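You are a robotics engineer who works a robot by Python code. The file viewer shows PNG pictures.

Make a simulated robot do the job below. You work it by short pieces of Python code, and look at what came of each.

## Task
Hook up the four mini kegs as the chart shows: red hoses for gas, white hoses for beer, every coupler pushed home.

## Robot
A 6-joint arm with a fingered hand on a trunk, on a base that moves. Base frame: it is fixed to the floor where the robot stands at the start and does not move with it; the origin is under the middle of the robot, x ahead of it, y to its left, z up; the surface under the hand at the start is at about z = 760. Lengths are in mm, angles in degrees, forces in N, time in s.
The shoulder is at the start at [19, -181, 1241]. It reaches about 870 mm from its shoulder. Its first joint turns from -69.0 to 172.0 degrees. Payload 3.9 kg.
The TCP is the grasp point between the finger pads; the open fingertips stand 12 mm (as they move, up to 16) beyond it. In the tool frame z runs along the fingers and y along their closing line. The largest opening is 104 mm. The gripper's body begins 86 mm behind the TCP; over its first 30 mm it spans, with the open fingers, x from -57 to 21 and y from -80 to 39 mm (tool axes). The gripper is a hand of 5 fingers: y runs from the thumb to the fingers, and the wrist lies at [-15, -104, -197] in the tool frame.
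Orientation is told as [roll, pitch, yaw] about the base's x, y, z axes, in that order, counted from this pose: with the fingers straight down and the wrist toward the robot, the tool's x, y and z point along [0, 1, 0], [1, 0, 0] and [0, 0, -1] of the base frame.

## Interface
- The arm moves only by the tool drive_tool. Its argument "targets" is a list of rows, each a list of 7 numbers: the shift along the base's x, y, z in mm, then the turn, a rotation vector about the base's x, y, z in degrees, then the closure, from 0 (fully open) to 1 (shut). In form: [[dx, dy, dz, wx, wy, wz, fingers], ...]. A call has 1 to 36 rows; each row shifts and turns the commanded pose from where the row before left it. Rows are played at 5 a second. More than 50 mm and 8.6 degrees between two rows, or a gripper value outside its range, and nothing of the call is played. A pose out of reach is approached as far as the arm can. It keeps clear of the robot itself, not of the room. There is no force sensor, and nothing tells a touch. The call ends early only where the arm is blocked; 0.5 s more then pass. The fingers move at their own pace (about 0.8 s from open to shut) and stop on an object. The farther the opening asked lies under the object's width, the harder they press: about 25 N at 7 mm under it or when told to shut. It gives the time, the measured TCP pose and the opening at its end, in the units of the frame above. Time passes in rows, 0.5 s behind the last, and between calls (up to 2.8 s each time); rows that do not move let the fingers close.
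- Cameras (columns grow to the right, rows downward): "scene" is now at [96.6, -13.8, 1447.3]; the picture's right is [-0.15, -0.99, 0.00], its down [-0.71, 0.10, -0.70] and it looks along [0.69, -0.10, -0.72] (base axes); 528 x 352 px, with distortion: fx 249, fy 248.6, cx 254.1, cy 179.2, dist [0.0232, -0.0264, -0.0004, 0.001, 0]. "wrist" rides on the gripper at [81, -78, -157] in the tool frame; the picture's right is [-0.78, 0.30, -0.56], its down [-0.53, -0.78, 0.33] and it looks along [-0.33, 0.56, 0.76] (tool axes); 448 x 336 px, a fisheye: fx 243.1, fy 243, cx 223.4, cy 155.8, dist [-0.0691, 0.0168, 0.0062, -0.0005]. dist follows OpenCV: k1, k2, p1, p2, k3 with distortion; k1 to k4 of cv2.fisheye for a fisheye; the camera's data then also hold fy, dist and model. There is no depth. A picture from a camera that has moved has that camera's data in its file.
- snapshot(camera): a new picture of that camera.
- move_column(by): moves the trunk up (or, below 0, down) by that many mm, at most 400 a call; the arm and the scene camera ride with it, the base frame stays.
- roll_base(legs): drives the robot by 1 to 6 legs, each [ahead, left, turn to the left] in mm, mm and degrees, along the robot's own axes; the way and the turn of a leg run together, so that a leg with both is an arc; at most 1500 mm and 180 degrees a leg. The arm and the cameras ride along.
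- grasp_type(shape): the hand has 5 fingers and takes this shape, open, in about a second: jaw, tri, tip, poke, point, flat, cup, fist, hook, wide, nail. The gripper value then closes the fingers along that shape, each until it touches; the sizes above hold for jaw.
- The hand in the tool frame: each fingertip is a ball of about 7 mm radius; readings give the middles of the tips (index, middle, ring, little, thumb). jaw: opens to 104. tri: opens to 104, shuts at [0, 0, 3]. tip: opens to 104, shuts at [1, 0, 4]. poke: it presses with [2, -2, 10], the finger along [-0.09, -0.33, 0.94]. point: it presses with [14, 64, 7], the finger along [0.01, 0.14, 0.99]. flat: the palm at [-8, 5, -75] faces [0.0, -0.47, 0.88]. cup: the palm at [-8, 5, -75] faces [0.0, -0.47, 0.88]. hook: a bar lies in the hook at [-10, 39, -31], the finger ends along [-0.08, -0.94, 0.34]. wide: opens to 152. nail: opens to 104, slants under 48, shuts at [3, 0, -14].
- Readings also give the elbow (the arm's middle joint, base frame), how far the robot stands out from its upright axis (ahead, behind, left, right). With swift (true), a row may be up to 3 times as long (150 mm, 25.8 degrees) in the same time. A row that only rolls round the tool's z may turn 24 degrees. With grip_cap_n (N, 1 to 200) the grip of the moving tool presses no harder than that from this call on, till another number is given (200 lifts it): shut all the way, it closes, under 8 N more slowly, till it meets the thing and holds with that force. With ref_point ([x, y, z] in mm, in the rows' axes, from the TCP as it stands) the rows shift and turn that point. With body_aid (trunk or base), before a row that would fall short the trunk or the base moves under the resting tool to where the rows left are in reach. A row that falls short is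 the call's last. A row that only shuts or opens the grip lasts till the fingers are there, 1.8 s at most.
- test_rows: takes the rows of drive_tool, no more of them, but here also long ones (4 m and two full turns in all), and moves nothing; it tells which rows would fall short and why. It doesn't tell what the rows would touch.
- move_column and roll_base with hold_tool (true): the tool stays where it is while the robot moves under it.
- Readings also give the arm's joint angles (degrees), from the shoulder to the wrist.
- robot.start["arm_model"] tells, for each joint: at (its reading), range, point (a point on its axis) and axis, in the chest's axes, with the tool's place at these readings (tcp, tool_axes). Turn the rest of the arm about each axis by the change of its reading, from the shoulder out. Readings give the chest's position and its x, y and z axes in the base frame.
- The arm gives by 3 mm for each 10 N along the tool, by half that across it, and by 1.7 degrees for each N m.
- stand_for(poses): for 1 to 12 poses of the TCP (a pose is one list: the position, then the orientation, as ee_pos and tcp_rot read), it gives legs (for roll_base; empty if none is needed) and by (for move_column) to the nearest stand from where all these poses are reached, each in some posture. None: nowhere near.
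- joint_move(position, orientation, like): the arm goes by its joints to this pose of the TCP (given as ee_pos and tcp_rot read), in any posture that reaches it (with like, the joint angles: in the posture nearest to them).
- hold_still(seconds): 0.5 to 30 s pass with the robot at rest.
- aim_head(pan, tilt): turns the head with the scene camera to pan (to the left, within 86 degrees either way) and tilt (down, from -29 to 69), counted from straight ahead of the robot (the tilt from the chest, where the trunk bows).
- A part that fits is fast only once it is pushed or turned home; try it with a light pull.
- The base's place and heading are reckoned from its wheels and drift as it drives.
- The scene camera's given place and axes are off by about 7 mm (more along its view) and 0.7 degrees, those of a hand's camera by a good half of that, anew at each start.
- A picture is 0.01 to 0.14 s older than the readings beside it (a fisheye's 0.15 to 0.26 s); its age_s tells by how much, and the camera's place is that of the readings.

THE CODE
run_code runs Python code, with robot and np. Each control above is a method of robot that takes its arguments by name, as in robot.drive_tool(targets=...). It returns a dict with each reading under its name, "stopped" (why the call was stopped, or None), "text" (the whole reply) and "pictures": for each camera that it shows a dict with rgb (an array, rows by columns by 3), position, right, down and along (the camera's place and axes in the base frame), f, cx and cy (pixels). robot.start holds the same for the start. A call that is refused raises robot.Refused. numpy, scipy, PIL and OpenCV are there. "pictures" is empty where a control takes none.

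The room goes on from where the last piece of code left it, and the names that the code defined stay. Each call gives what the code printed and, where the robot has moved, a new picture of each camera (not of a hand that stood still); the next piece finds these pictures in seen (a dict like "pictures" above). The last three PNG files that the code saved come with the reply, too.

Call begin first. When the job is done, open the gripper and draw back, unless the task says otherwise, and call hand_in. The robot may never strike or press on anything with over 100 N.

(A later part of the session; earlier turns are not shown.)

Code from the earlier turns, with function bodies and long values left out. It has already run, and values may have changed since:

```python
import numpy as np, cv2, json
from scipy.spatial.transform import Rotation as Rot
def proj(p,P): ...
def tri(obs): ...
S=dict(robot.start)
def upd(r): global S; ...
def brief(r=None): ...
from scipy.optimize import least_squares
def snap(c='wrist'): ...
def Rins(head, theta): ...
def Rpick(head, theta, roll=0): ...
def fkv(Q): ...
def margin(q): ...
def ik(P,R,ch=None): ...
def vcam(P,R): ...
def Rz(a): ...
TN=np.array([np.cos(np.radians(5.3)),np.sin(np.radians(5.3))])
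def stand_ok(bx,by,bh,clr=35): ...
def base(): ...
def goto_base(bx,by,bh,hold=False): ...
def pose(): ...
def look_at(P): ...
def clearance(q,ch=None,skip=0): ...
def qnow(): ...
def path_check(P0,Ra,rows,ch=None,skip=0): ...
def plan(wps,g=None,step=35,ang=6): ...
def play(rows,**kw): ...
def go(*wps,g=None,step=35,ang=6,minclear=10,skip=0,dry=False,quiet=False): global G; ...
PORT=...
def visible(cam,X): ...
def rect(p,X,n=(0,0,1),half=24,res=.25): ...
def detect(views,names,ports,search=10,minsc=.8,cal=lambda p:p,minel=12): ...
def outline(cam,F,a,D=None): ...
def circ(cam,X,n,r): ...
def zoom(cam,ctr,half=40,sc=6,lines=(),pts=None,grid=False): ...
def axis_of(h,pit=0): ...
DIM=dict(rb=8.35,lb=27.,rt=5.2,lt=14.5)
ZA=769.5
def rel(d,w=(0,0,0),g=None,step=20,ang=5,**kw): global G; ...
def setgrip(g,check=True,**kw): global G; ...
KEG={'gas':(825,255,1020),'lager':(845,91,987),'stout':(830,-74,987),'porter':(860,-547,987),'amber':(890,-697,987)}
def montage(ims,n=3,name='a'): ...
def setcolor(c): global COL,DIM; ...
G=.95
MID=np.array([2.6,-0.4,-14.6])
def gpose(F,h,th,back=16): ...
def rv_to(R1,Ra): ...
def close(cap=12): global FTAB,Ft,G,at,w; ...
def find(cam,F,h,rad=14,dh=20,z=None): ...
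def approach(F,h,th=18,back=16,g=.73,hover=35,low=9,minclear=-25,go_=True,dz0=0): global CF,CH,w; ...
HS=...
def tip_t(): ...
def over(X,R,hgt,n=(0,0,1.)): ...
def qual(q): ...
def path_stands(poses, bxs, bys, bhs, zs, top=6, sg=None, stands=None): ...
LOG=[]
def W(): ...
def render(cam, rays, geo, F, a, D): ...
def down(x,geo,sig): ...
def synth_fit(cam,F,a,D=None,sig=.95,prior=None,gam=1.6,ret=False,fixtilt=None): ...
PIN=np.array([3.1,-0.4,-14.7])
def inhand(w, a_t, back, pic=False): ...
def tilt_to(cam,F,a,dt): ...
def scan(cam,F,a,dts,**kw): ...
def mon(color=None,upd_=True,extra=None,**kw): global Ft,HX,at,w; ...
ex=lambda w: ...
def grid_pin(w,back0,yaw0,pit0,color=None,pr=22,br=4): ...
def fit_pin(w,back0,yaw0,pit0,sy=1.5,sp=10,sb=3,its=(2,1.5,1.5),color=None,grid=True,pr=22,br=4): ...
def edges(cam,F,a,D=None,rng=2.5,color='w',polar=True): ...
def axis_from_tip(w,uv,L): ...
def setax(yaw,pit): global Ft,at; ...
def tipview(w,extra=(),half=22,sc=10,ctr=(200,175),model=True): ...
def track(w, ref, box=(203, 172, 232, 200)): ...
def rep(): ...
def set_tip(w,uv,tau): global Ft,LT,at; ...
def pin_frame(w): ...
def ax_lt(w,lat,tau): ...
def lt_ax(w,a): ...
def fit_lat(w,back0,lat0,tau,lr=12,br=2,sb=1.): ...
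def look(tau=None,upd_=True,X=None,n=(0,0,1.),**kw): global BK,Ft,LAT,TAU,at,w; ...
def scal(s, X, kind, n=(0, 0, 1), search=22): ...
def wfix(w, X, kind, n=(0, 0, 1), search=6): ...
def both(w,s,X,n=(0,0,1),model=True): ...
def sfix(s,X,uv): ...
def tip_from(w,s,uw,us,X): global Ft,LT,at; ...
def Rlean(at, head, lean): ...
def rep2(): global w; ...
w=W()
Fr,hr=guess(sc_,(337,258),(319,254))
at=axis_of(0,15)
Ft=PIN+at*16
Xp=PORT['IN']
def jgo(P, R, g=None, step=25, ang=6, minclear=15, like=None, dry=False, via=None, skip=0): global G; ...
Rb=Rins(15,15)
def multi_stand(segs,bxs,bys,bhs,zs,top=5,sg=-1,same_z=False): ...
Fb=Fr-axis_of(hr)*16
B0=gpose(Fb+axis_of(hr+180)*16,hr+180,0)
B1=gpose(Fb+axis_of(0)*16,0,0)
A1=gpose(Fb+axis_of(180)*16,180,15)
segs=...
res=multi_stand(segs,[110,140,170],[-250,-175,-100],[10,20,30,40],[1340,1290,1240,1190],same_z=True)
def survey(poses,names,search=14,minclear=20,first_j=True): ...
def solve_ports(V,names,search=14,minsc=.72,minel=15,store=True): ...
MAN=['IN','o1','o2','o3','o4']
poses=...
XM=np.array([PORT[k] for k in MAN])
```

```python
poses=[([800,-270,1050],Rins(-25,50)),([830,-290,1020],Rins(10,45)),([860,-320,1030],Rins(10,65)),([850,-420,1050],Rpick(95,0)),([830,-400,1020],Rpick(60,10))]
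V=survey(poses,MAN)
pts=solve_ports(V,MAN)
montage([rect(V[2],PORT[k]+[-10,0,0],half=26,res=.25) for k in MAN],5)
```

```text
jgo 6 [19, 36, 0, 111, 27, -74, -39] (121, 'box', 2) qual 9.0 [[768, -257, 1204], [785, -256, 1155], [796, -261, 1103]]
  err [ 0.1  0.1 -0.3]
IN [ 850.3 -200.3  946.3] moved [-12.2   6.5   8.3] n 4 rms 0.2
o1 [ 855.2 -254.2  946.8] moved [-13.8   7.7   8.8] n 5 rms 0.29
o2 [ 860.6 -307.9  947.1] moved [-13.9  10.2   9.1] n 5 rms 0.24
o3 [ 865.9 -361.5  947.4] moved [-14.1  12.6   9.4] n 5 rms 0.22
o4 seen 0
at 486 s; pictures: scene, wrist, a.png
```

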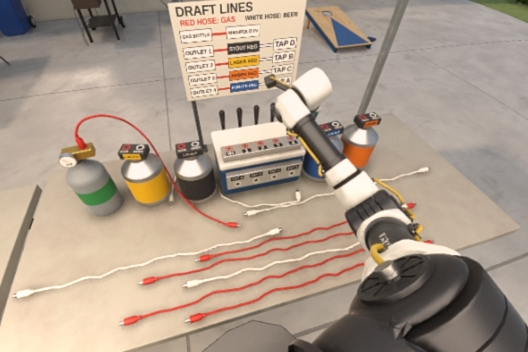

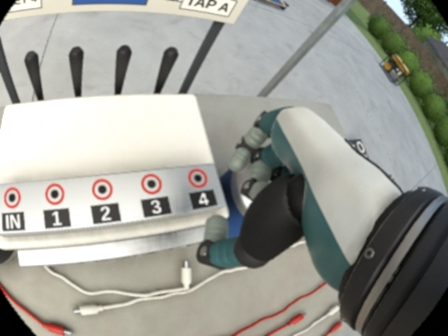

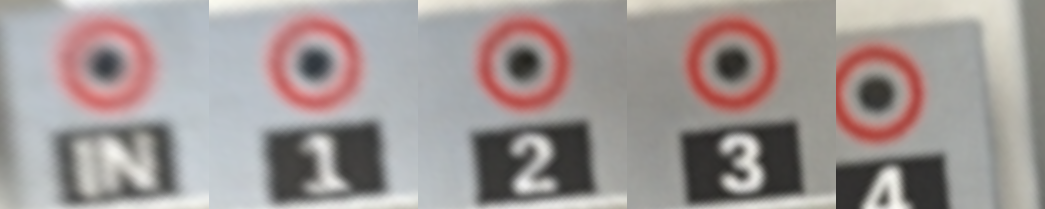

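```python
PORT['o4']=PORT['o3']*2-PORT['o2'];pts=solve_ports(V,MAN,search=5);VM=V
def env_dist(X):
    X=np.atleast_2d(X);D={}
    def box(c,h,yaw=5.5):
        l=np.abs((X-np.array(c))@Rz(yaw))-np.array(h)
        return np.linalg.norm(np.maximum(l,0),axis=1)+np.minimum(l.max(1),0)
    D['table']=box([770,-270,741],[375,750,20])
    for k,(x,y,z) in KEG.items():
        r=np.hypot(X[:,0]-x,X[:,1]-y)
        d1=np.hypot(np.maximum(r-62,0),np.maximum(X[:,2]-(z-85),0));d2=np.hypot(np.maximum(r-42,0),np.maximum(X[:,2]-(z-55),0))
        D[k]=np.minimum(np.minimum(d1,d2),box([x,y,z-20],[24,42,20]))
    D['box']=np.minimum(box([902,-304,846],[102,150,85]),box([850,-309,938],[24,135,9]))
    D['panel']=box([802,-314,840],[10,135,32])
    D['taps']=box([1030,-295,950],[25,120,90])
    D['chart']=box([1100,-285,1080],[15,215,320])
    return D
def hover_fit(F,h,R,off=(45,0,45),rad=25,dh=30,j=True):
    # look at a coupler from a pose where it lies at 'off' in the tool frame
    global w
    P=np.array(F)-R@np.array(off,float)
    if j: jgo(P,R,step=35,ang=8)
    else: go((P,R),step=35,ang=8)
    w=W();F,h,rms,wm=find(w,F,h,rad,dh);print('  fit',F.round(1),round(h,1),round(rms,2),round(wm,2))
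    return F,h,zoom(w,proj(w,F)[0],45,5,outline(w,F,axis_of(h)))
setcolor('r');setgrip(.7)
go(([720,-260,1000],Rpick(70,0)))
F,h,im=hover_fit(Fr,hr,Rpick(77,0),(30,20,70));montage([im],1)
```

```text
IN [ 850.3 -200.3  946.3] moved [-0.  0. -0.] n 4 rms 0.2
o1 [ 855.2 -254.2  946.9] moved [0. 0. 0.] n 5 rms 0.3
o2 [ 860.6 -307.9  947.1] moved [ 0.  0. -0.] n 5 rms 0.24
o3 [ 865.9 -361.5  947.4] moved [-0.  0.  0.] n 5 rms 0.24
o4 [ 871.5 -415.1  947.5] moved [ 0.3 -0.  -0.2] n 4 rms 0.25
go 6 {'ok': True, 'margin': 12, 'clear': (75, 'box', 0), 'dq': 7, 'q': [22, 14, 0, 109, -13, -103, 40]}
  at [ 721.4 -258.6 1001.2] err [1.4 1.4 1.2] [-0.1  0.  -0.4]
jgo 6 [-1, 0, 0, 107, -24, -77, 40] (60, 'box', 3) qual 16.0 [[707, -247, 957], [688, -237, 915], [663, -228, 876]]
  err [-0.3  0.   0.6]
  fit [ 664.  -196.7  769.5] -104.5 0.22 1.0
at 492 s; pictures: scene, wrist, a.png
```

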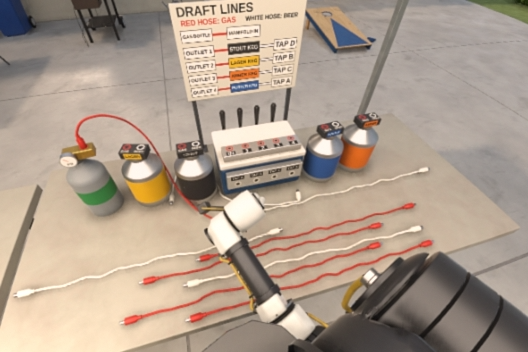

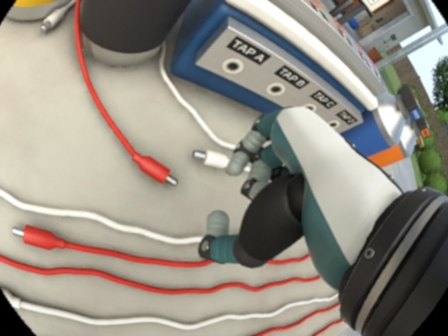

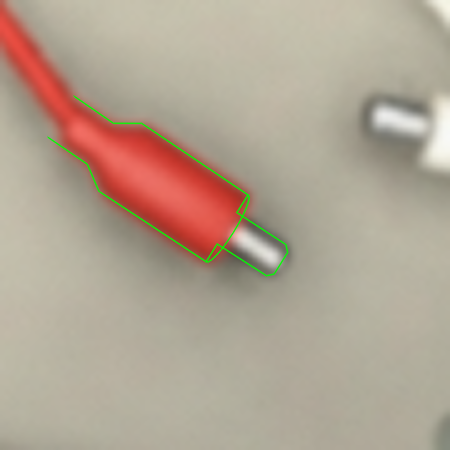

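```python
def spin(F,h,dh,shift=(0,0),lift=10,flip=True,cap=8,back=13):
    # pinch the body, turn it by dh about its hose end, lay it down; returns the new guess
    global G,w
    M=np.r_[F[:2],ZA-.6]-axis_of(h)*back;R=Rpick(h+(180 if flip else 0),0);P=M-R@MID
    setgrip(.72);go((P+[0,0,25],R),minclear=-5,quiet=True)
    w=W();rel(P-w['P'],rv_to(R,w['R']),step=8)
    play([[0,0,0,0,0,0,g] for g in (0.8,0.86,0.92,.95,.95)],grip_cap_n=cap);G=.95
    print('  gap',S['finger_gap']);assert S['finger_gap']>8
    J=np.r_[F[:2],ZA]-axis_of(h)*42;wps=[(P+[0,0,lift],R)]
    n=int(max(1,np.ceil(abs(dh)/25)))
    for t in np.arange(1,n+1)/n: wps.append((J+Rz(dh*t)@(P-J)+np.r_[shift,0]*t+[0,0,lift],Rz(dh*t)@R))
    go(*wps,minclear=-8,step=20,ang=7)
    w=W();rel([0,0,P[2]+1.5-w['P'][2]],step=8);setgrip(.68);rel([0,0,40],step=20)
    return J+Rz(dh)@(np.r_[F[:2],ZA]-J)+np.r_[shift,0],h+dh
F,h=spin(F,h,-80,shift=(20,10))
F,h,im=hover_fit(F,h,Rpick(h,15),(30,0,45),dh=45);montage([im],1)
```

```text
gap 12.4
go 13 {'ok': True, 'margin': 14, 'clear': (0, 'stout', 13), 'dq': 7, 'q': [36, -9, 0, 39, -36, -99, 131]}
  at [ 664.4 -181.4  764.4] err [  1.4 -37.5   0.1] [ 0.2  0.1 69.5]
jgo 16 [34, 17, 0, 59, 54, -90, -60] (-25, 'table', 3) qual 24.0 [[661, -180, 739], [663, -174, 740], [674, -163, 762]]
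Traceback (most recent call last):
  File "code101", line 17, in <module>
    F,h,im=hover_fit(F,h,Rpick(h,15),(30,0,45),dh=45);montage([im],1)
           ~~~~~~~~~^^^^^^^^^^^^^^^^^^^^^^^^^^^^^^^^^
  File "code100", line 22, in hover_fit
    if j: jgo(P,R,step=35,ang=8)
          ~~~^^^^^^^^^^^^^^^^^^^
  File "code93", line 32, in jgo
    assert cl[0]>=minclear
           ^^^^^^^^^^^^^^^
AssertionError
at 502 s; pictures: scene, wrist
```

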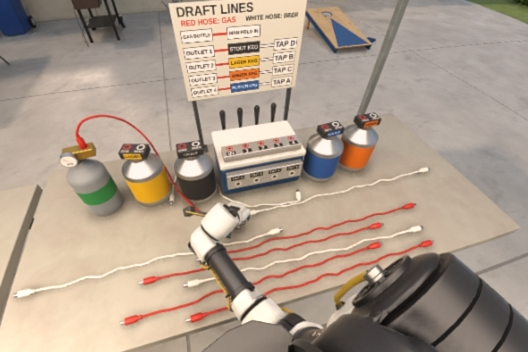

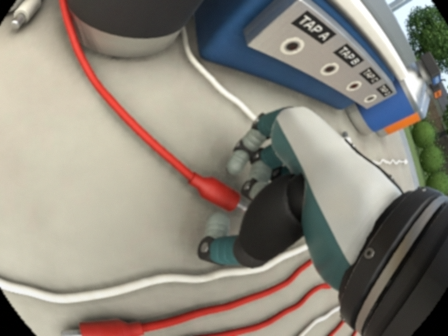

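```python
print(S['text'])
P,R=pose()
rows=plan([(P+[0,0,-30],R),(P+[0,30,-30],Rz(-70)@R)],step=20,ang=7)
r=robot.test_rows(targets=[[float(x) for x in r] for r in rows]);print(r.keys());print(r['text'])
```

```text
clock: 502.1
ee_pos: [662.7, -183.4, 763.8]
tcp_rot: [0.0, 0.2, -24.9]
finger_gap: 33.9
shape: nail
fingertips: [[1.7, 23.4, -14.8], [-9.6, -3.3, -48.8], [-24.8, -7.1, -56.0], [-35.9, -9.9, -62.1], [1.5, -25.0, -15.5]]
joint angles: [7.5, -4.5, 0.0, 82.0, -35.7, -68.0, 59.7]
elbow: [272.2, -251.0, 966.5]
out of reach, approached as far as the arm can: row 1 (row 1: the arm would meet the robot's body; short by 11.0 mm and 0.0 degrees)
joints allow a turn about the tool's z of: [110.0, -180.0]
trunk travel left (down, up): [-393.0, 64.0]
robot x, y, heading: [126.2, -151.4, 27.6]
stands out: [509.0, 307.0, 291.0, 334.0]
chest position: [105.5, -166.9, 1291.1]
chest axes: [[0.8846, 0.4662, -0.0124], [-0.4663, 0.8846, 0.0019], [0.0119, 0.0042, 0.9999]]
head pan, tilt: [-36.9, 47.0]
dict_keys(['stopped', 'text', 'every row is in reach', 'fingertips at the last pose, as now bent (base frame)', 'pictures'])
every row is in reach
fingertips at the last pose, as now bent (base frame): [[665.0, -177.0, 748.0], [656.0, -148.0, 782.0], [640.0, -143.0, 790.0], [630.0, -141.0, 796.0], [669.0, -128.0, 749.0]]
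at 502 s; pictures: scene, wrist
```

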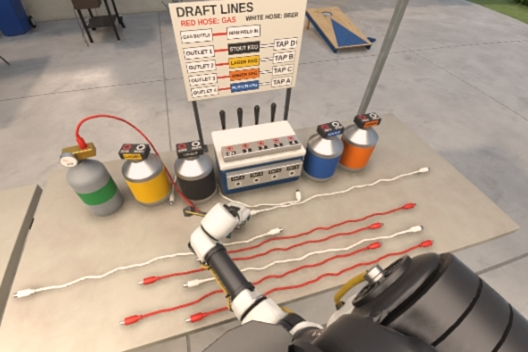

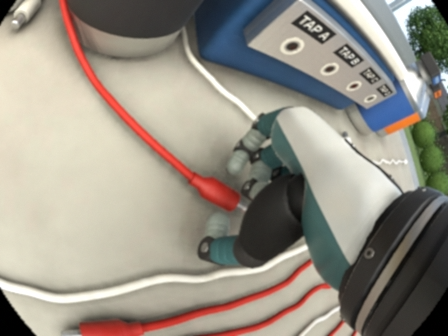

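```python
print([p['base'].tolist() for p in LOG[-9:]])
def play(rows,test=False,**kw):
    for i in range(0,len(rows),36):
        rr=[[float(x) for x in r] for r in rows[i:i+36]]
        if test:
            t=robot.test_rows(targets=rr)['text'];assert t.startswith('every row'),t
        upd(robot.drive_tool(targets=rr,**kw))
        if S['stopped']: print('STOPPED',S['stopped']);return False
        bad=[l for l in S['text'].split('\n') if 'out of reach' in l or 'short by' in l]
        assert not bad,bad
    return True
_play=play
def go(*wps,g=None,step=35,ang=6,minclear=10,skip=0,dry=False,quiet=False):
    global G
    rows=plan(wps,g,step,ang);pc=path_check(*pose(),rows,skip=skip)
    if not quiet or not pc['ok']: print('go',len(rows),pc)
    if dry:
        print('   ',robot.test_rows(targets=[[float(x) for x in r] for r in rows[:36]])['text'].split('\n')[0][:200]);return pc
    assert pc['ok'] and pc['clear'][0]>=minclear,pc
    if g is not None: G=g
    assert play(rows,test=True)
    e=pose()[0]-np.array(wps[-1][0]);assert np.abs(e).max()<8,e
def qual(q):
    q=np.atleast_2d(q);el=fkv(q)[2][:,2];r=np.hypot(el[:,0]-25,el[:,1])
    return np.minimum.reduce([margin(q)+5,np.abs(q[:,5]),q[:,3]-20,(88-q[:,1])*.9,(r-180)*.5+5])
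print(qual(qnow()),fkv(qnow()[None])[2][:,2])
P,R=pose();go((P+[15,-10,40],R),minclear=-5)
F,h,rms,wm=find(W(),F+[0,0,0] if False else np.array([662,-197,ZA]),-115,15,25);print(F,h,rms,wm)
```

```text
[[73.7, 62.9, 46.0], [126.2, -151.4, 27.6], [126.2, -151.4, 27.6], [126.1, -151.4, 27.6], [126.2, -151.4, 27.6], [126.2, -151.4, 27.6], [126.2, -151.4, 27.6], [126.2, -151.4, 27.6], [126.2, -151.4, 27.6]]
[3.45181361] [[ 110.72022025 -154.7479795  -321.93487924]]
go 2 {'ok': True, 'margin': 19, 'clear': (29, 'table', 0), 'dq': 3, 'q': [9, -3, 0, 87, -32, -74, 56]}
[ 660.08227316 -193.30211786  769.5       ] -113.0638850639669 0.29570956931837966 1.0
at 503 s; pictures: scene, wrist
```

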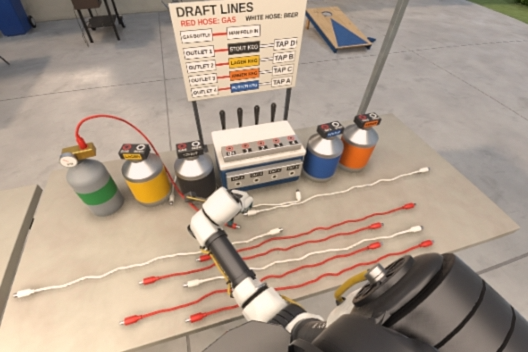

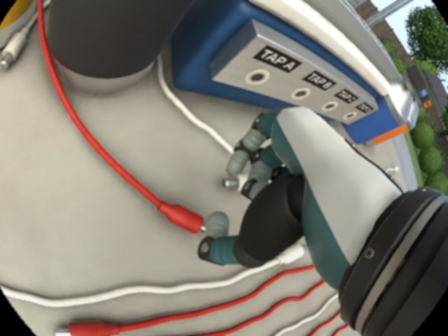

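```python
def spin_path(F,h,dh,shift=(0,0),lift=10,flip=True,back=13):
    M=np.r_[F[:2],ZA-.6]-axis_of(h)*back;R=Rpick(h+(180 if flip else 0),0);P=M-R@MID
    J=np.r_[F[:2],ZA]-axis_of(h)*42;wps=[(P,R),(P+[0,0,lift],R)];n=int(max(1,np.ceil(abs(dh)/25)))
    for t in np.arange(1,n+1)/n: wps.append((J+Rz(dh*t)@(P-J)+np.r_[shift,0]*t+[0,0,lift],Rz(dh*t)@R))
    return wps
b=base()
for sh in [(20,10),(20,-20),(35,-30)]:
    print(sh);r=path_stands(spin_path(F,h,-62,sh),[b[0]],[b[1]],[b[2]],[1350,1290,1230,1170],sg=-1)
```

```text
(20, 10)
(5, (np.float64(126.2), np.float64(-151.4), np.float64(27.6), 1170), [12, -7, 0, 104, -34, -85, 45], [33, -12, 0, 73, -47, -115, 104])
(2, (np.float64(126.2), np.float64(-151.4), np.float64(27.6), 1290), [8, -5, 0, 80, -36, -65, 59], [32, -10, 0, 46, -40, -96, 121])
(1, (np.float64(126.2), np.float64(-151.4), np.float64(27.6), 1230), [9, -6, 0, 93, -34, -75, 52], [31, -11, 0, 61, -43, -106, 113])
(-6, (np.float64(126.2), np.float64(-151.4), np.float64(27.6), 1350), [9, -3, 0, 64, -39, -55, 68], [42, -8, 0, 14, -38, -80, 134])
(20, -20)
(8, (np.float64(126.2), np.float64(-151.4), np.float64(27.6), 1350), [9, -3, 0, 64, -39, -55, 68], [34, -6, 0, 29, -38, -84, 128])
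(5, (np.float64(126.2), np.float64(-151.4), np.float64(27.6), 1170), [12, -7, 0, 104, -34, -85, 45], [30, -9, 0, 78, -45, -115, 102])
(3, (np.float64(126.2), np.float64(-151.4), np.float64(27.6), 1290), [8, -5, 0, 80, -36, -65, 59], [28, -7, 0, 52, -39, -97, 118])
(2, (np.float64(126.2), np.float64(-151.4), np.float64(27.6), 1230), [9, -6, 0, 93, -34, -75, 52], [28, -8, 0, 66, -42, -107, 110])
(35, -30)
(5, (np.float64(126.2), np.float64(-151.4), np.float64(27.6), 1170), [12, -7, 0, 104, -34, -85, 45], [32, -7, 0, 76, -43, -115, 102])
(3, (np.float64(126.2), np.float64(-151.4), np.float64(27.6), 1290), [8, -5, 0, 80, -36, -65, 59], [30, -5, 0, 49, -38, -96, 118])
(2, (np.float64(126.2), np.float64(-151.4), np.float64(27.6), 1350), [9, -3, 0, 64, -39, -55, 68], [38, -5, 0, 22, -37, -81, 129])
(2, (np.float64(126.2), np.float64(-151.4), np.float64(27.6), 1230), [9, -6, 0, 93, -34, -75, 52], [29, -6, 0, 64, -40, -106, 110])
at 503 s; pictures: none, as the robot has not moved
```

```python
Pg,Rg=gpose(F,h,15)
r=path_stands([(Pg,Rg),(Pg+[0,0,100],Rg)],[126,160],[-150,-220,-290],[45,55,65],[1340,1290],sg=-1,top=8)
for hh in (170,140):
    print(hh);Pm=np.array([700,-190,930.])
    r=path_stands([(Pm,Rpick(hh,15))],0,0,0,0,stands=[(126,-220,x,1290) for x in (28,40,50,60)],sg=-1)
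```

```text
(23, (160, -150, 65, 1340), [-1, 43, 0, 62, 75, -96, -111], [-17, 62, 0, 86, 99, -90, -96])
(20, (126, -150, 65, 1340), [12, 41, 0, 44, 68, -99, -121], [-8, 58, 0, 76, 93, -98, -101])
(18, (160, -220, 65, 1290), [4, 43, 0, 72, 77, -102, -99], [-6, 61, 0, 91, 98, -97, -85])
(18, (160, -220, 65, 1340), [11, 36, 0, 54, 66, -100, -110], [-1, 50, 0, 82, 86, -102, -91])
(14, (126, -220, 65, 1290), [12, 42, 0, 59, 71, -105, -106], [2, 57, 0, 82, 93, -104, -90])
(14, (126, -150, 65, 1290), [-1, 50, 0, 65, 83, -100, -108], [-18, 72, 0, 85, 109, -90, -98])
(10, (160, -290, 65, 1340), [27, 28, 0, 37, 54, -99, -113], [13, 39, 0, 74, 73, -110, -90])
(10, (160, -290, 65, 1290), [17, 34, 0, 63, 65, -106, -99], [11, 46, 0, 85, 83, -110, -82])
170
(34, (126, -220, 40, 1290), [18, 41, 0, 94, 74, -86, -27], [18, 41, 0, 94, 74, -86, -27])
(20, (126, -220, 28, 1290), [34, 19, 0, 82, 56, -100, -37], [34, 19, 0, 82, 56, -100, -37])
(15, (126, -220, 50, 1290), [-8, 72, 0, 101, 99, -56, -25], [-8, 72, 0, 101, 99, -56, -25])
(-15, (126, -220, 50, 1290), [-52, 105, 0, 88, 0, 32, 89], [-52, 105, 0, 88, 0, 32, 89])
(-38, (126, -220, 40, 1290), [-64, 130, 0, 89, 36, 34, 67], [-64, 130, 0, 89, 36, 34, 67])
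140
(39, (126, -220, 40, 1290), [5, 45, 0, 109, 58, -69, 8], [5, 45, 0, 109, 58, -69, 8])
(33, (126, -220, 28, 1290), [23, 19, 0, 99, 43, -87, -8], [23, 19, 0, 99, 43, -87, -8])
at 503 s; pictures: none, as the robot has not moved
```

```python
def set_trunk(z,hold=False):
    d=z-S['chest position'][2]
    if abs(d)>8:
        upd(robot.move_column(by=float(d),**({'hold_tool':True} if hold else {})))
        bad=[l for l in S['text'].split('\n') if 'short' in l];print('trunk',S['chest position'][2],S['stopped'],bad)
def goto_base(bx,by,bh,hold=False):
    assert stand_ok(bx,by,bh,25)
    x,y,h=base();legs=[]
    d=np.array([bx-x,by-y,0]);dh=bh-h
    first_turn=(np.array([x,y])@TN)<(np.array([bx,by])@TN)
    tx,ty=(x,y) if first_turn else (bx,by)
    assert all(stand_ok(tx,ty,a,12) for a in np.linspace(h,bh,8)),'turn too near'
    hh=bh if (first_turn and abs(dh)>1) else h
    if first_turn and abs(dh)>1: legs.append([0,0,float(dh)])
    if np.linalg.norm(d)>6:
        l=Rz(-hh)@d;legs.append([float(l[0]),float(l[1]),0])
    if not first_turn and abs(dh)>1: legs.append([0,0,float(dh)])
    if not legs: return
    upd(robot.roll_base(legs=legs,**({'hold_tool':True} if hold else {})));st=S['stopped'];bad=[l for l in S['text'].split('\n') if 'short' in l or 'bump' in l]
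    upd(robot.hold_still(seconds=1.5));print('base',S['robot x, y, heading'],st,bad)
go(([680,-230,950],Rpick(100,10)))
set_trunk(1340);goto_base(145,-150,65);look_at([700,-150,820])
F,h,im=hover_fit(F,h,Rpick(h,15),(35,0,60));montage([im],1)
```

```text
go 7 {'ok': True, 'margin': 23, 'clear': (51, 'panel', 6), 'dq': 10, 'q': [4, 29, 0, 120, 21, -83, 35]}
trunk 1339.3 None []
base [143.6, -151.3, 65.7] None []
jgo 16 [1, 49, 0, 68, 82, -102, -103] (-32, 'stout', 12) qual 18.0 [[647, 57, 913], [663, -23, 858], [674, -94, 828]]
Traceback (most recent call last):
  File "code106", line 24, in <module>
    F,h,im=hover_fit(F,h,Rpick(h,15),(35,0,60));montage([im],1)
           ~~~~~~~~~^^^^^^^^^^^^^^^^^^^^^^^^^^^
  File "code100", line 22, in hover_fit
    if j: jgo(P,R,step=35,ang=8)
          ~~~^^^^^^^^^^^^^^^^^^^
  File "code93", line 32, in jgo
    assert cl[0]>=minclear
           ^^^^^^^^^^^^^^^
AssertionError
at 513 s; pictures: scene, wrist
```

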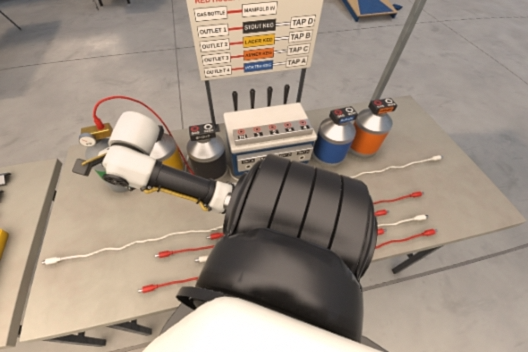

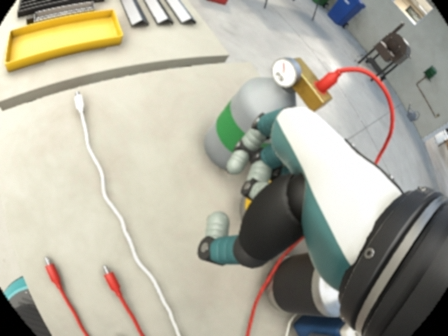

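```python
def hand_clear(P,R,skip=3):
    X=np.array([P+R@np.array(c) for c,r in HS[skip:]]);r=np.array([r for c,r in HS[skip:]]);D=env_dist(X);D.pop('table')
    k=min(D,key=lambda k:(D[k]-r).min());i=int(np.argmin(D[k]-r));return round(float(D[k][i]-r[i])),k,i+skip
sp=spin_path(F,h,-65,(5,0));print([hand_clear(*p) for p in sp])
F2=np.r_[F[:2],ZA]-axis_of(h)*42+axis_of(h-65)*42+[5,0,0];A1=gpose(F2,h-65,15);print(F2,hand_clear(*A1))
Xp=PORT['IN'];Rb=Rins(15,15)
segs=[sp,[A1,(A1[0]+[0,0,100],A1[1])],[(over(Xp,Rb,80),Rb),(over(Xp,Rb,-14),Rins(15,30))]]
res=multi_stand(segs,[40,80,120,160],[-200,-120,-40,40],[0,10,20,30],[1340,1280,1220,1160])
```

```text
[(65, 'panel', 6), (65, 'panel', 6), (79, 'panel', 6), (50, 'stout', 13), (17, 'stout', 13)]
[ 639.56005478 -156.07821235  769.5       ] (17, 'box', 12)
27 (120, -40, 30) [(28, 1340, [-1, 11, 0, 77, -22, -56, 65]), (27, 1160, [16, 46, 0, 92, 85, -92, -51]), (27, 1340, [8, 58, 0, 81, 119, -34, -145])]
21 (80, 40, 30) [(29, 1340, [0, 22, 0, 71, -11, -50, 63]), (21, 1160, [23, 51, 0, 73, 88, -97, -65]), (21, 1280, [20, 65, 0, 65, 127, -49, -150])]
20 (80, -120, 30) [(22, 1280, [11, 5, 0, 78, -27, -67, 59]), (20, 1280, [39, 21, 0, 40, 56, -87, -77]), (38, 1280, [25, 45, 0, 85, 86, -41, -121])]
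18 (160, 40, 20) [(21, 1340, [-4, 12, 0, 81, -18, -52, 55]), (18, 1160, [19, 43, 0, 91, 83, -101, -57]), (29, 1340, [15, 53, 0, 78, 116, -47, -148])]
18 (80, -40, 30) [(20, 1340, [6, 13, 0, 69, -21, -54, 63]), (18, 1280, [37, 29, 0, 38, 62, -90, -83]), (28, 1340, [22, 51, 0, 68, 111, -44, -147])]
at 513 s; pictures: none, as the robot has not moved
```

```python
goto_base(120,-40,30);look_at([720,-150,850])
F,h,im=hover_fit(F,h,Rpick(h+180,0),(30,20,70));ims=[im]
def spin(F,h,dh,shift=(0,0),lift=10,flip=True,cap=8,back=13):
    global G,w
    wps=spin_path(F,h,dh,shift,lift,flip,back);P,R=wps[0]
    setgrip(.72);go((P+[0,0,25],R),minclear=-5,quiet=True)
    t=robot.test_rows(targets=[[float(x) for x in r] for r in plan(wps,step=40,ang=8)])['text'];assert t.startswith('every'),t
    w=W();rel(P-w['P'],rv_to(R,w['R']),step=8)
    play([[0,0,0,0,0,0,g] for g in (0.8,0.86,0.92,.95,.95)],grip_cap_n=cap);G=.95
    print('  gap',S['finger_gap']);assert S['finger_gap']>8
    go(*wps[1:],minclear=-8,step=20,ang=7)
    w=W();rel([0,0,P[2]+1.5-w['P'][2]],step=8);setgrip(.68);rel([0,0,45],step=20)
    J=np.r_[F[:2],ZA]-axis_of(h)*42
    return J+Rz(dh)@(np.r_[F[:2],ZA]-J)+np.r_[shift,0],h+dh
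F,h=spin(F,h,-65,(5,0))
w=W();F,h,rms,wm=find(w,F,h,20,45);print(F,h,rms,wm)
ims.append(zoom(w,proj(w,F)[0],45,5,outline(w,F,axis_of(h))));montage(ims,2)
```

```text
base [125.3, -41.0, 29.2] None []
jgo 6 [-11, 17, 0, 103, -15, -72, 61] (75, 'box', 6) qual 29.0 [[677, -133, 957], [668, -160, 915], [652, -187, 876]]
  err [-1.6  0.2 -0.1]
  fit [ 659.1 -194.1  769.5] -114.0 0.22 1.0
  gap 12.6
go 13 {'ok': True, 'margin': 22, 'clear': (9, 'table', 0), 'dq': 5, 'q': [20, 2, 0, 55, -31, -93, 120]}
[ 637.98404219 -168.04462773  769.5       ] -138.2632520644563 0.24370937010384847 1.0
at 537 s; pictures: scene, wrist, a.png
```

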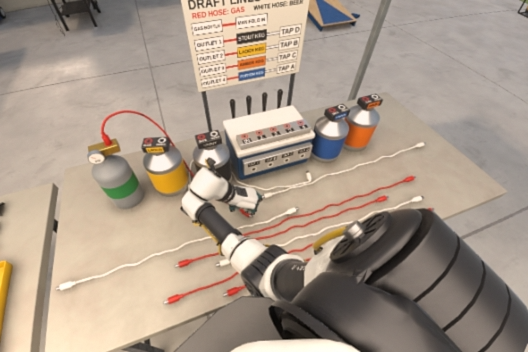

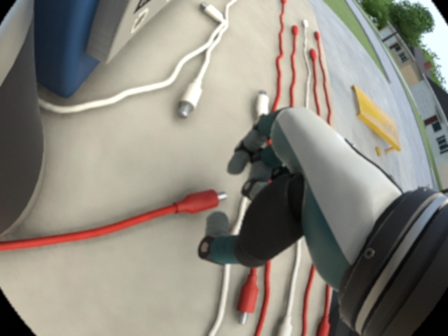

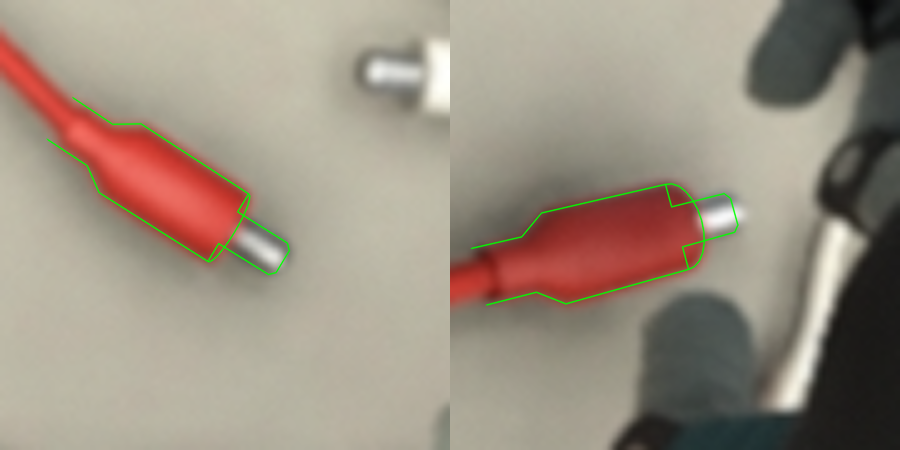

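```python
for th in (0,6,12):
    A1=gpose(F,h,th);print(th,hand_clear(*A1),hand_clear(A1[0]+[0,0,35],A1[1]))
A1=gpose(F,h,6)
segs=[[A1,(A1[0]+[0,0,100],A1[1])],[(over(Xp,Rb,80),Rb),(over(Xp,Rb,-14),Rins(15,30))]]
res=multi_stand(segs,[100,130,160],[-280,-200,-120,-40],[30,37,45,52],[1340,1280,1220,1160])
```

```text
0 (8, 'box', 12) (26, 'box', 12)
6 (-8, 'box', 12) (14, 'box', 12)
12 (-23, 'box', 12) (1, 'box', 12)
17 (160, -280, 45) [(17, 1340, [30, 13, 0, 46, 48, -88, -99]), (24, 1280, [-1, 49, 0, 110, 32, -24, -63])]
13 (130, -120, 37) [(13, 1340, [32, 21, 0, 39, 51, -93, -113]), (15, 1340, [-5, 65, 0, 94, 116, -15, -134])]
12 (160, -200, 37) [(12, 1340, [29, 13, 0, 47, 46, -93, -105]), (23, 1280, [0, 52, 0, 110, 53, -23, -80])]
11 (100, -200, 45) [(13, 1280, [28, 26, 0, 57, 59, -99, -97]), (11, 1340, [-5, 60, 0, 94, 83, -11, -104])]
11 (100, -40, 37) [(11, 1160, [18, 49, 0, 86, 86, -107, -87]), (12, 1340, [-2, 70, 0, 74, 150, -31, -165])]
at 537 s; pictures: none, as the robot has not moved
```

```python
A1=gpose(F,h,-3);print(hand_clear(*A1))
for hd in (-10,15,30):
    Rb=Rins(hd,0);print(hd)
    segs=[[A1,(A1[0]+[0,0,100],A1[1])],[(over(Xp,Rb,80),Rb),(over(Xp,Rb,-14),Rins(hd,30))]]
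    res=multi_stand(segs,[130,160,180],[-360,-280,-200],[37,45,52,60],[1340,1280,1220,1160],top=2)
```

```text
(15, 'box', 12)
-10
36 (180, -360, 60) [(36, 1340, [12, 22, 0, 71, 58, -76, -86]), (42, 1280, [-5, 35, 0, 105, -49, -42, -8])]
35 (180, -280, 60) [(39, 1340, [-1, 31, 0, 81, 69, -73, -86]), (35, 1340, [-25, 49, 0, 100, -63, -44, 26])]
15
24 (180, -360, 45) [(24, 1340, [29, 6, 0, 51, 43, -80, -98]), (30, 1220, [11, 28, 0, 115, 20, -30, -79])]
21 (160, -360, 45) [(21, 1340, [35, 7, 0, 41, 44, -78, -102]), (31, 1160, [19, 35, 0, 118, 23, -37, -73])]
30
22 (180, -360, 45) [(24, 1340, [29, 6, 0, 51, 43, -80, -98]), (22, 1160, [11, 54, 0, 119, 52, -22, -82])]
21 (160, -360, 45) [(21, 1340, [35, 7, 0, 41, 44, -78, -102]), (23, 1160, [15, 53, 0, 115, 59, -23, -90])]
at 537 s; pictures: none, as the robot has not moved
```

```python
def reloc(V,names,search=12,minsc=.72,minel=14):
    # planar rigid correction (and height) of all ports from the rings seen
    O=detect(V,names,PORT,search,minsc,minel=minel);assert len(O)>=2,O
    c0=np.mean([PORT[o[1]] for o in O],0)
    tf=lambda X,x:Rz(x[3])@(X-c0)+c0+x[:3]
    f=lambda x:np.r_[np.concatenate([proj(V[i],tf(PORT[k],x))[0]-uv for i,k,uv,sc in O]),x[3]*.5,x[2]*.15]
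    o=least_squares(f,np.zeros(4),loss='soft_l1');x=o.x
    print('reloc',x.round(2),'n',len(O),'rms',np.sqrt((o.fun[:-2]**2).mean()).round(2),sorted({o_[1] for o_ in O}))
    for k in PORT: PORT[k]=tf(PORT[k],x)
    return x
go(([650,-150,960],Rpick(60,0)))
goto_base(178,-335,52);look_at([800,-180,900])
poses=[([790,-290,1050],Rpick(100,20)),([830,-250,1030],Rins(-15,60)),([820,-230,1030],Rins(-20,35))]
for P,R in poses:
    qs=[q for q in ik(P,R) if q[5]<0];print([q.round().astype(int).tolist() for q in qs],visible(vcam(P,R),np.array([PORT[k] for k in MAN])).astype(int))
brief()
```

```text
go 10 {'ok': True, 'margin': 16, 'clear': (52, 'stout', 13), 'dq': 7, 'q': [6, 7, 0, 111, -24, -97, 52]}
base [171.5, -330.6, 52.2] None []
[] [1 0 0 0 0]
[[-1, 52, 0, 113, 31, -62, -12], [-44, 106, 0, 107, 6, -25, 64]] [1 1 1 1 0]
[[1, 24, 0, 111, -14, -60, -25], [-61, 127, 0, 112, -6, -61, 87]] [1 1 1 1 0]
{'stopped': None, 'clock': 546.4, 'ee_pos': [699.6, -224.6, 958.9], 'tcp_rot': [0.0, -0.2, -7.0], 'finger_gap': 33.4, 'joint angles': [5.5, 7.4, 0.0, 112.0, -24.3, -96.4, 52.4], 'elbow': [392.0, -415.1, 1015.9]}
at 546 s; pictures: scene, wrist
```

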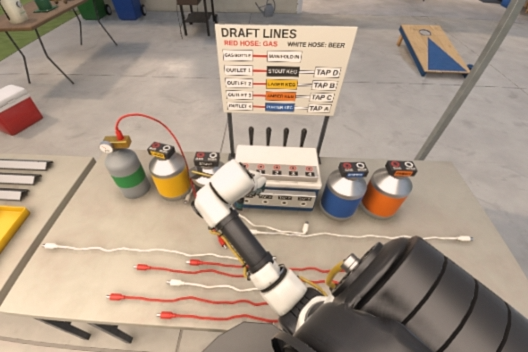

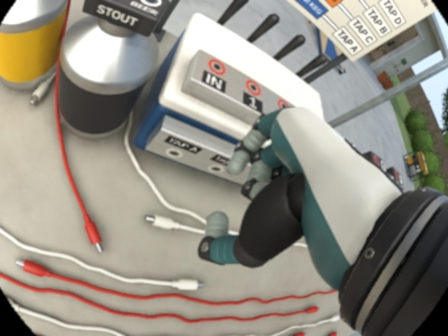

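```python
V=[W()]+survey([([830,-250,1030],Rins(-15,60)),([820,-230,1030],Rins(-20,35))],MAN)
x=reloc(V,MAN);solve_ports(V,['IN','o1'],search=4,store=False)
F=F+np.r_[x[:2],0]
jgo([660,-150,940],Rpick(170,0))
F,h,im=hover_fit(F,h,Rpick(h,-3),(30,0,45))
ims,ok=approach(F,h,-3,hover=25);print(ok);montage(ims,3)
```

```text
jgo 11 [-1, 52, 0, 113, 31, -62, -12] (49, 'box', 3) qual 24.0 [[742, -235, 965], [779, -244, 980], [808, -249, 1002]]
  err [-0.6  0.   0.4]
reloc [-0.51  7.63  0.44  0.46] n 10 rms 0.43 ['IN', 'o1', 'o2', 'o3']
IN [ 847.7 -193.2  947.8] moved [-1.4 -0.5  1.1] n 3 rms 0.38
o1 [ 854.1 -246.5  947.5] moved [-0.5  0.1  0.3] n 3 rms 0.37
jgo 10 [4, 23, 0, 114, 37, -80, -16] (51, 'box', 0) qual 35.0 [[794, -210, 994], [756, -189, 965], [710, -168, 947]]
  err [-0.8 -0.4  0.6]
jgo 7 [18, 19, 0, 77, 54, -88, -84] (38, 'box', 11) qual 32.0 [[667, -152, 903], [670, -152, 869], [666, -149, 840]]
  err [-0.8 -0.2 -1.5]
  fit [ 637.6 -160.2  769.5] -138.9 0.15 1.0
go 2 {'ok': True, 'margin': 29, 'clear': (24, 'table', 2), 'dq': 4, 'q': [17, 17, 0, 71, 53, -84, -88]}
  fit [ 637.7 -159.5  769.5] -138.2 0.22 0.94 [ 651.3 -144.8  778.5]
  fit [ 638.  -160.1  769.5] -137.5 0.36 0.87 [ 652.2 -147.7  764.2]
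  down [ 638.5 -158.9  769.5] -137.4 0.21 rest [ 0.6  1.4 -0.4] [-0.2 -0.2 -0.1]
True
at 563 s; pictures: scene, wrist, a.png
```

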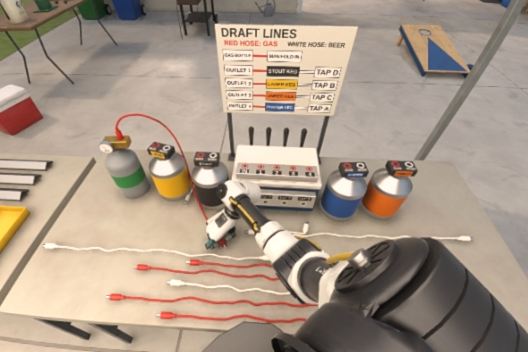

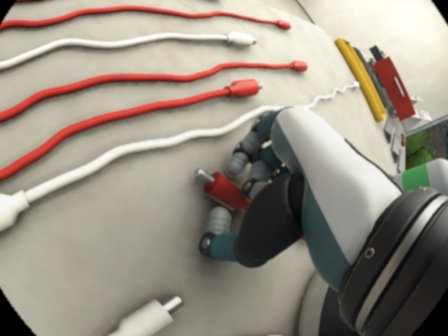

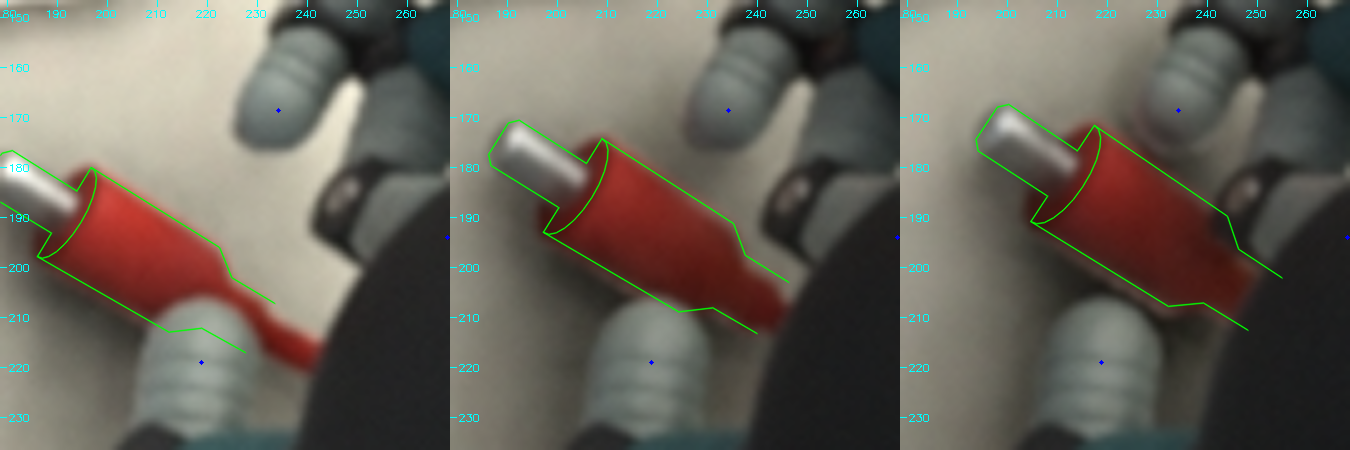

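```python
im=close(14);rel([0,0,30],step=8)
def slerp(Ra,Rb,t): return Rot.from_rotvec(t*Rot.from_matrix(Rb@Ra.T).as_rotvec()).as_matrix()@Ra
print(Rpick(222,0,60)[:,2].round(2),Rpick(222,0,-60)[:,2].round(2))
Xp=PORT['IN']
wp=[([655,-150,850],Rpick(215,0,30)),([670,-160,920],slerp(Rpick(215,0,70),Rins(-45,0),.3)),([720,-180,1000],Rins(-40,10)),([800,-195,1030],Rins(-25,10)),(over(Xp,Rins(-20,10),30),Rins(-20,10))]
r=path_stands([pose()]+wp,0,0,0,0,stands=[tuple(base())+(z,) for z in (1340,1290,1240,1190)],sg=-1)
for i in range(1,6): go(*wp[:i],dry=True,skip=3)
```

```text
closed [ 17.5   1.4 -15.7] [ 0.998  0.029 -0.051] 0.17 [[3.1, 12.5, -13.8], [3.3, -13.2, -15.6]] 12.4
[ 0.58 -0.64 -0.5 ] [-0.58  0.64 -0.5 ]
(-18, (np.float64(171.5), np.float64(-330.6), np.float64(52.2), 1340), [18, 17, 0, 71, 54, -85, -89], [6, 18, 0, 82, -60, -33, -4])
(-20, (np.float64(171.5), np.float64(-330.6), np.float64(52.2), 1290), [16, 20, 0, 84, 56, -90, -80], [7, 18, 0, 93, -47, -39, -18])
go 6 {'ok': True, 'margin': 14, 'clear': (43, 'table', 3), 'dq': 8, 'q': [21, 3, 0, 82, 10, -101, -72]}
    every row is in reach
go 15 {'ok': True, 'margin': 9, 'clear': (43, 'table', 3), 'dq': 8, 'q': [17, -14, 0, 75, -56, -85, -58]}
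    would fall short: row 12, 13, 14, 15 (row 12: the arm would meet the robot's body; short by 6.0 mm and 4.0 degrees; another posture of the arm reaches the last pose; with body_aid the robot looks for 
go 26 {'ok': True, 'margin': 9, 'clear': (43, 'table', 3), 'dq': 8, 'q': [3, -8, 0, 88, -88, -55, 0]}
    would fall short: row 12, 13, 14, 15, 16, 17, 18, 19, 20, 21, 22, 23, 24, 25, 26 (row 12: the arm would meet the robot's body; short by 6.0 mm and 4.0 degrees; the last pose is in reach with the trunk
go 29 {'ok': True, 'margin': 9, 'clear': (43, 'table', 3), 'dq': 9, 'q': [2, 7, 0, 95, -63, -43, -13]}
    would fall short: row 12, 13, 14, 15, 16, 17, 18, 19, 20, 21, 22, 23, 24, 25, 26 (row 12: the arm would meet the robot's body; short by 6.0 mm and 4.0 degrees; another posture of the arm reaches the l
go 32 {'ok': True, 'margin': 9, 'clear': (25, 'stout', 6), 'dq': 9, 'q': [6, 18, 0, 83, -60, -33, -4]}
    would fall short: row 12, 13, 14, 15, 16, 17, 18, 19, 20, 21, 22, 23, 24, 25, 26 (row 12: the arm would meet the robot's body; short by 6.0 mm and 4.0 degrees; another posture of the arm reaches the l
at 567 s; pictures: scene, wrist
```

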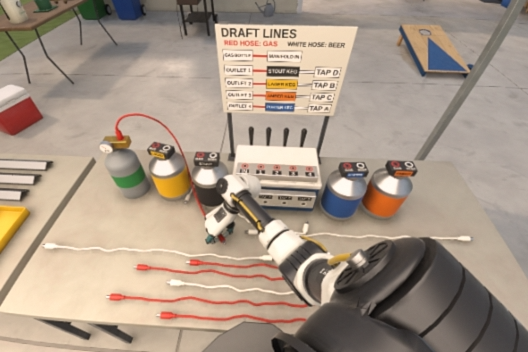

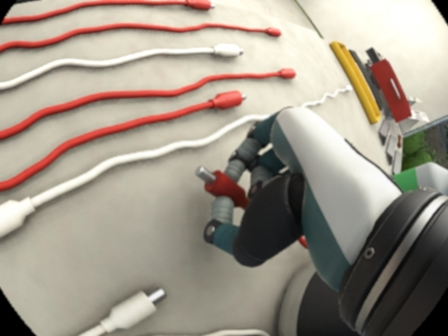

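```python
wp=[([690,-170,890],Rpick(205,0,25)),([750,-195,985],slerp(Rpick(205,0,50),Rins(-30,0),.35)),([800,-195,1030],Rins(-25,10)),(over(Xp,Rins(-20,10),30),Rins(-20,10))]
r=path_stands([pose()]+wp,0,0,0,0,stands=[tuple(base())+(z,) for z in (1340,1290)],sg=-1)
go(*wp,dry=True,skip=3)
```

```text
(16, (np.float64(171.5), np.float64(-330.6), np.float64(52.2), 1340), [18, 17, 0, 71, 54, -85, -89], [6, 18, 0, 82, -60, -33, -4])
(8, (np.float64(171.5), np.float64(-330.6), np.float64(52.2), 1290), [16, 20, 0, 84, 56, -90, -80], [7, 18, 0, 93, -47, -39, -18])
go 25 {'ok': True, 'margin': 11, 'clear': (25, 'stout', 6), 'dq': 12, 'q': [6, 18, 0, 83, -60, -33, -4]}
    every row is in reach
at 567 s; pictures: scene, wrist
```

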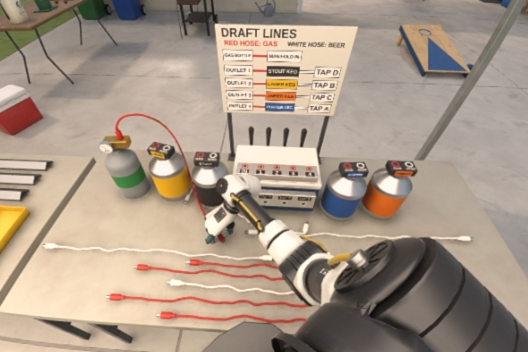

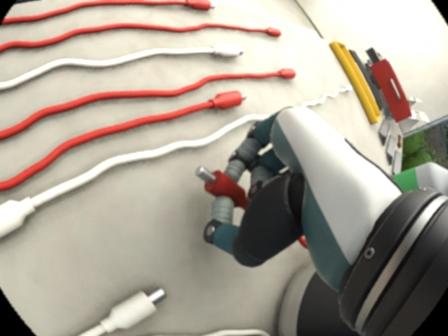

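```python
def hv(w,half=30,sc=7): return zoom(w,(210,182),half,sc,(),None,True)
def carry(wp,mingap=9.5,**kw):
    global w
    ims=[]
    for x in wp:
        go(x,step=16,ang=4,quiet=True,skip=3,**kw);w=W();ims.append(hv(w));print(w['P'].round(),S['finger_gap'],[S['fingertips'][j] for j in (0,4)])
        if S['finger_gap']<mingap: print('grip is going');break
    return ims
w0=W();ims=[hv(w0)]+carry(wp[:3]);montage(ims,4)
```

```text
[ 690. -169.  891.] 12.4 [[3.1, 12.5, -13.8], [2.3, -13.2, -16.1]]
[ 749. -196.  985.] 12.5 [[3.1, 12.5, -13.8], [1.5, -13.8, -16.1]]
[ 799. -197. 1031.] 11.1 [[3.1, 12.5, -13.8], [2.2, -12.4, -16.6]]
at 578 s; pictures: scene, wrist, a.png
```

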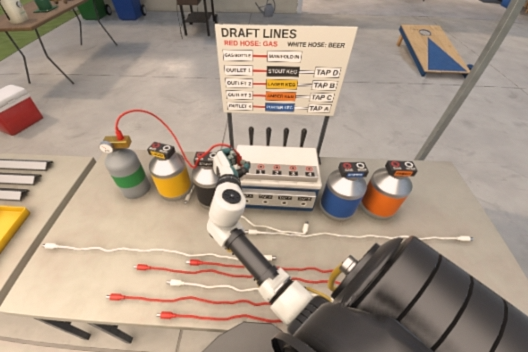

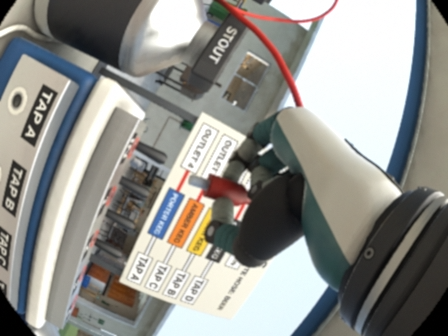

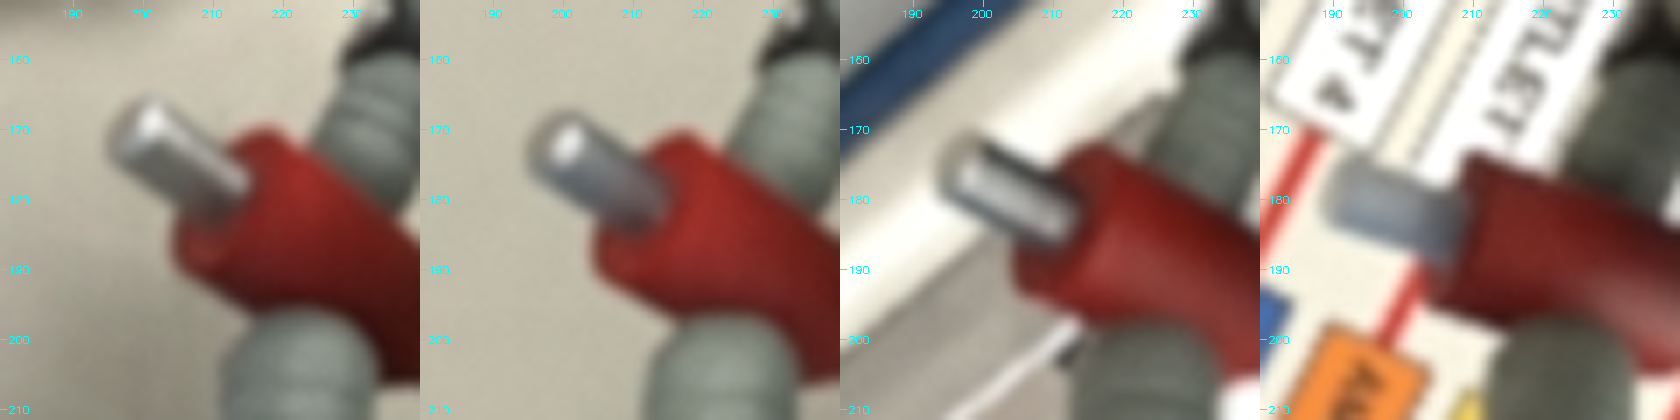

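```python
for L in (27.5,28.2,29): print(L,axis_from_tip(w0,(198.5,169.5),L)[1:])
LT=28.3;setax(-5,25)
Rb=Rins(-20,30)
ims=carry([(over(Xp,Rb,22),Rb)]);robot.hold_still(seconds=3)
w=wfix(W(),Xp,'r');s=snap('scene')
montage([zoom(w,(195,180),36,7,[circ(w,Xp,(0,0,1),11.5)],None,True),zoom(s,proj(s,Xp+[0,0,15])[0],21,12,[circ(s,Xp,(0,0,1),11.5)],None,True)],2)
```

```text
27.5 (np.float64(4.1), np.float64(-7.3), np.float64(99.4))
28.2 (np.float64(2.3), np.float64(-10.2), np.float64(138.4))
29 (np.float64(0.6), np.float64(-12.9), np.float64(184.2))
[ 866. -196.  990.] 11.4 [[3.1, 13.1, -13.0], [2.5, -13.3, -14.7]]
   wrist ring [163.1 172.4] 0.84 [ 0.1 -0.   0.4]
at 586 s; pictures: scene, wrist, a.png
```

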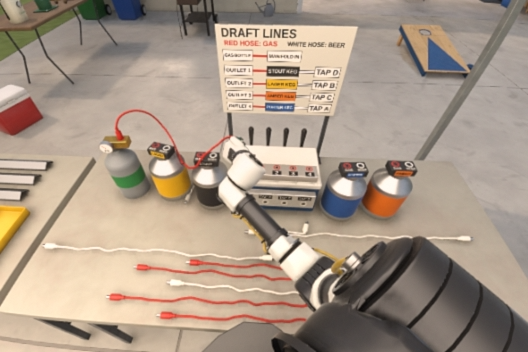

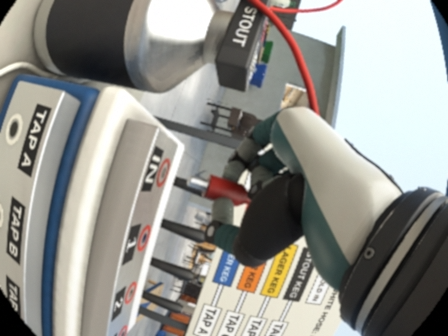

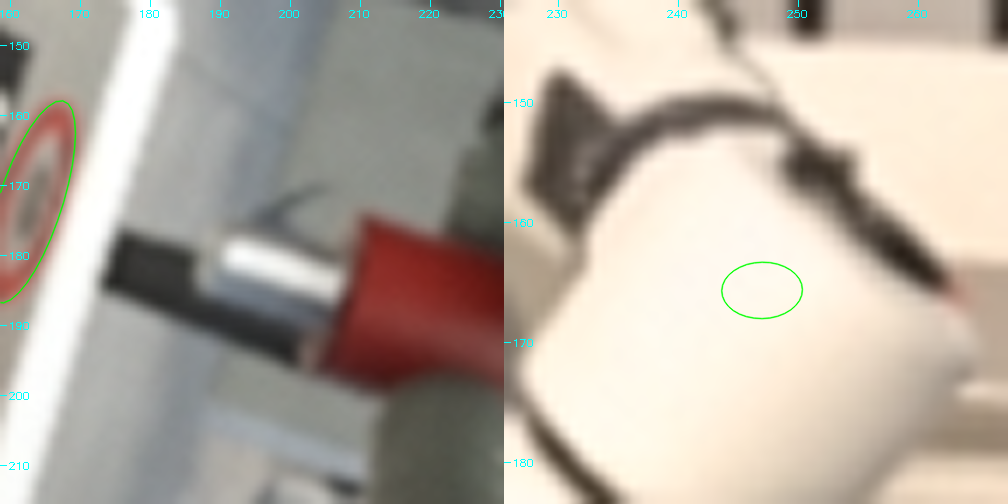

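```python
def rel_port(w,X,n=(0,0,1.)):
    n=np.array(n,float);T=w['P']+w['R']@tip_t();d=X-w['position'];d-=n*(d@n);d/=np.linalg.norm(d);e=T-X;l=np.cross(n,d);a=w['R']@at;pn=w['P']+w['R']@PIN-X
    print('tip: along %.1f left %.1f height %.1f | lean along %.0f left %.0f | pinch along %.1f left %.1f height %.1f'%(e@d,e@l,e@n,np.degrees(np.arcsin(a@d)),np.degrees(np.arcsin(a@l)),pn@d,pn@l,pn@n))
    return d,l
def pv(w,X,n=(0,0,1),model=True,half=26,sc=9,ctr=None):
    ctr=proj(w,w['P']+w['R']@(tip_t()-at*4))[0] if ctr is None else ctr
    L=[circ(w,X,n,11.5),circ(w,X,n,DIM['rt']+.3)]+list(outline(w,w['P']+w['R']@Ft,w['R']@at))
    return zoom(w,ctr,half,sc,L if model else (),None,True)
set_tip(w,(189.2,180.8),-1);d,l=rel_port(w,Xp)
T=w['P']+w['R']@tip_t();rel(Xp+d*.5+[0,0,6]-T,step=4)
w=wfix(W(),Xp,'r');rel_port(w,Xp);montage([pv(w,Xp),pv(w,Xp,model=False)],2)
```

```text
L 27.7 yaw -5.6 pitch 21.8
tip: along -0.9 left 0.4 height 21.4 | lean along -10 left -1 | pinch along 3.9 left 1.0 height 48.7
   wrist ring [181.2 178.2] 0.75 [ 0.1 -0.6  0.3]
tip: along 1.6 left 0.0 height 6.0 | lean along -10 left -1 | pinch along 6.4 left 0.6 height 33.3
at 591 s; pictures: scene, wrist, a.png
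```

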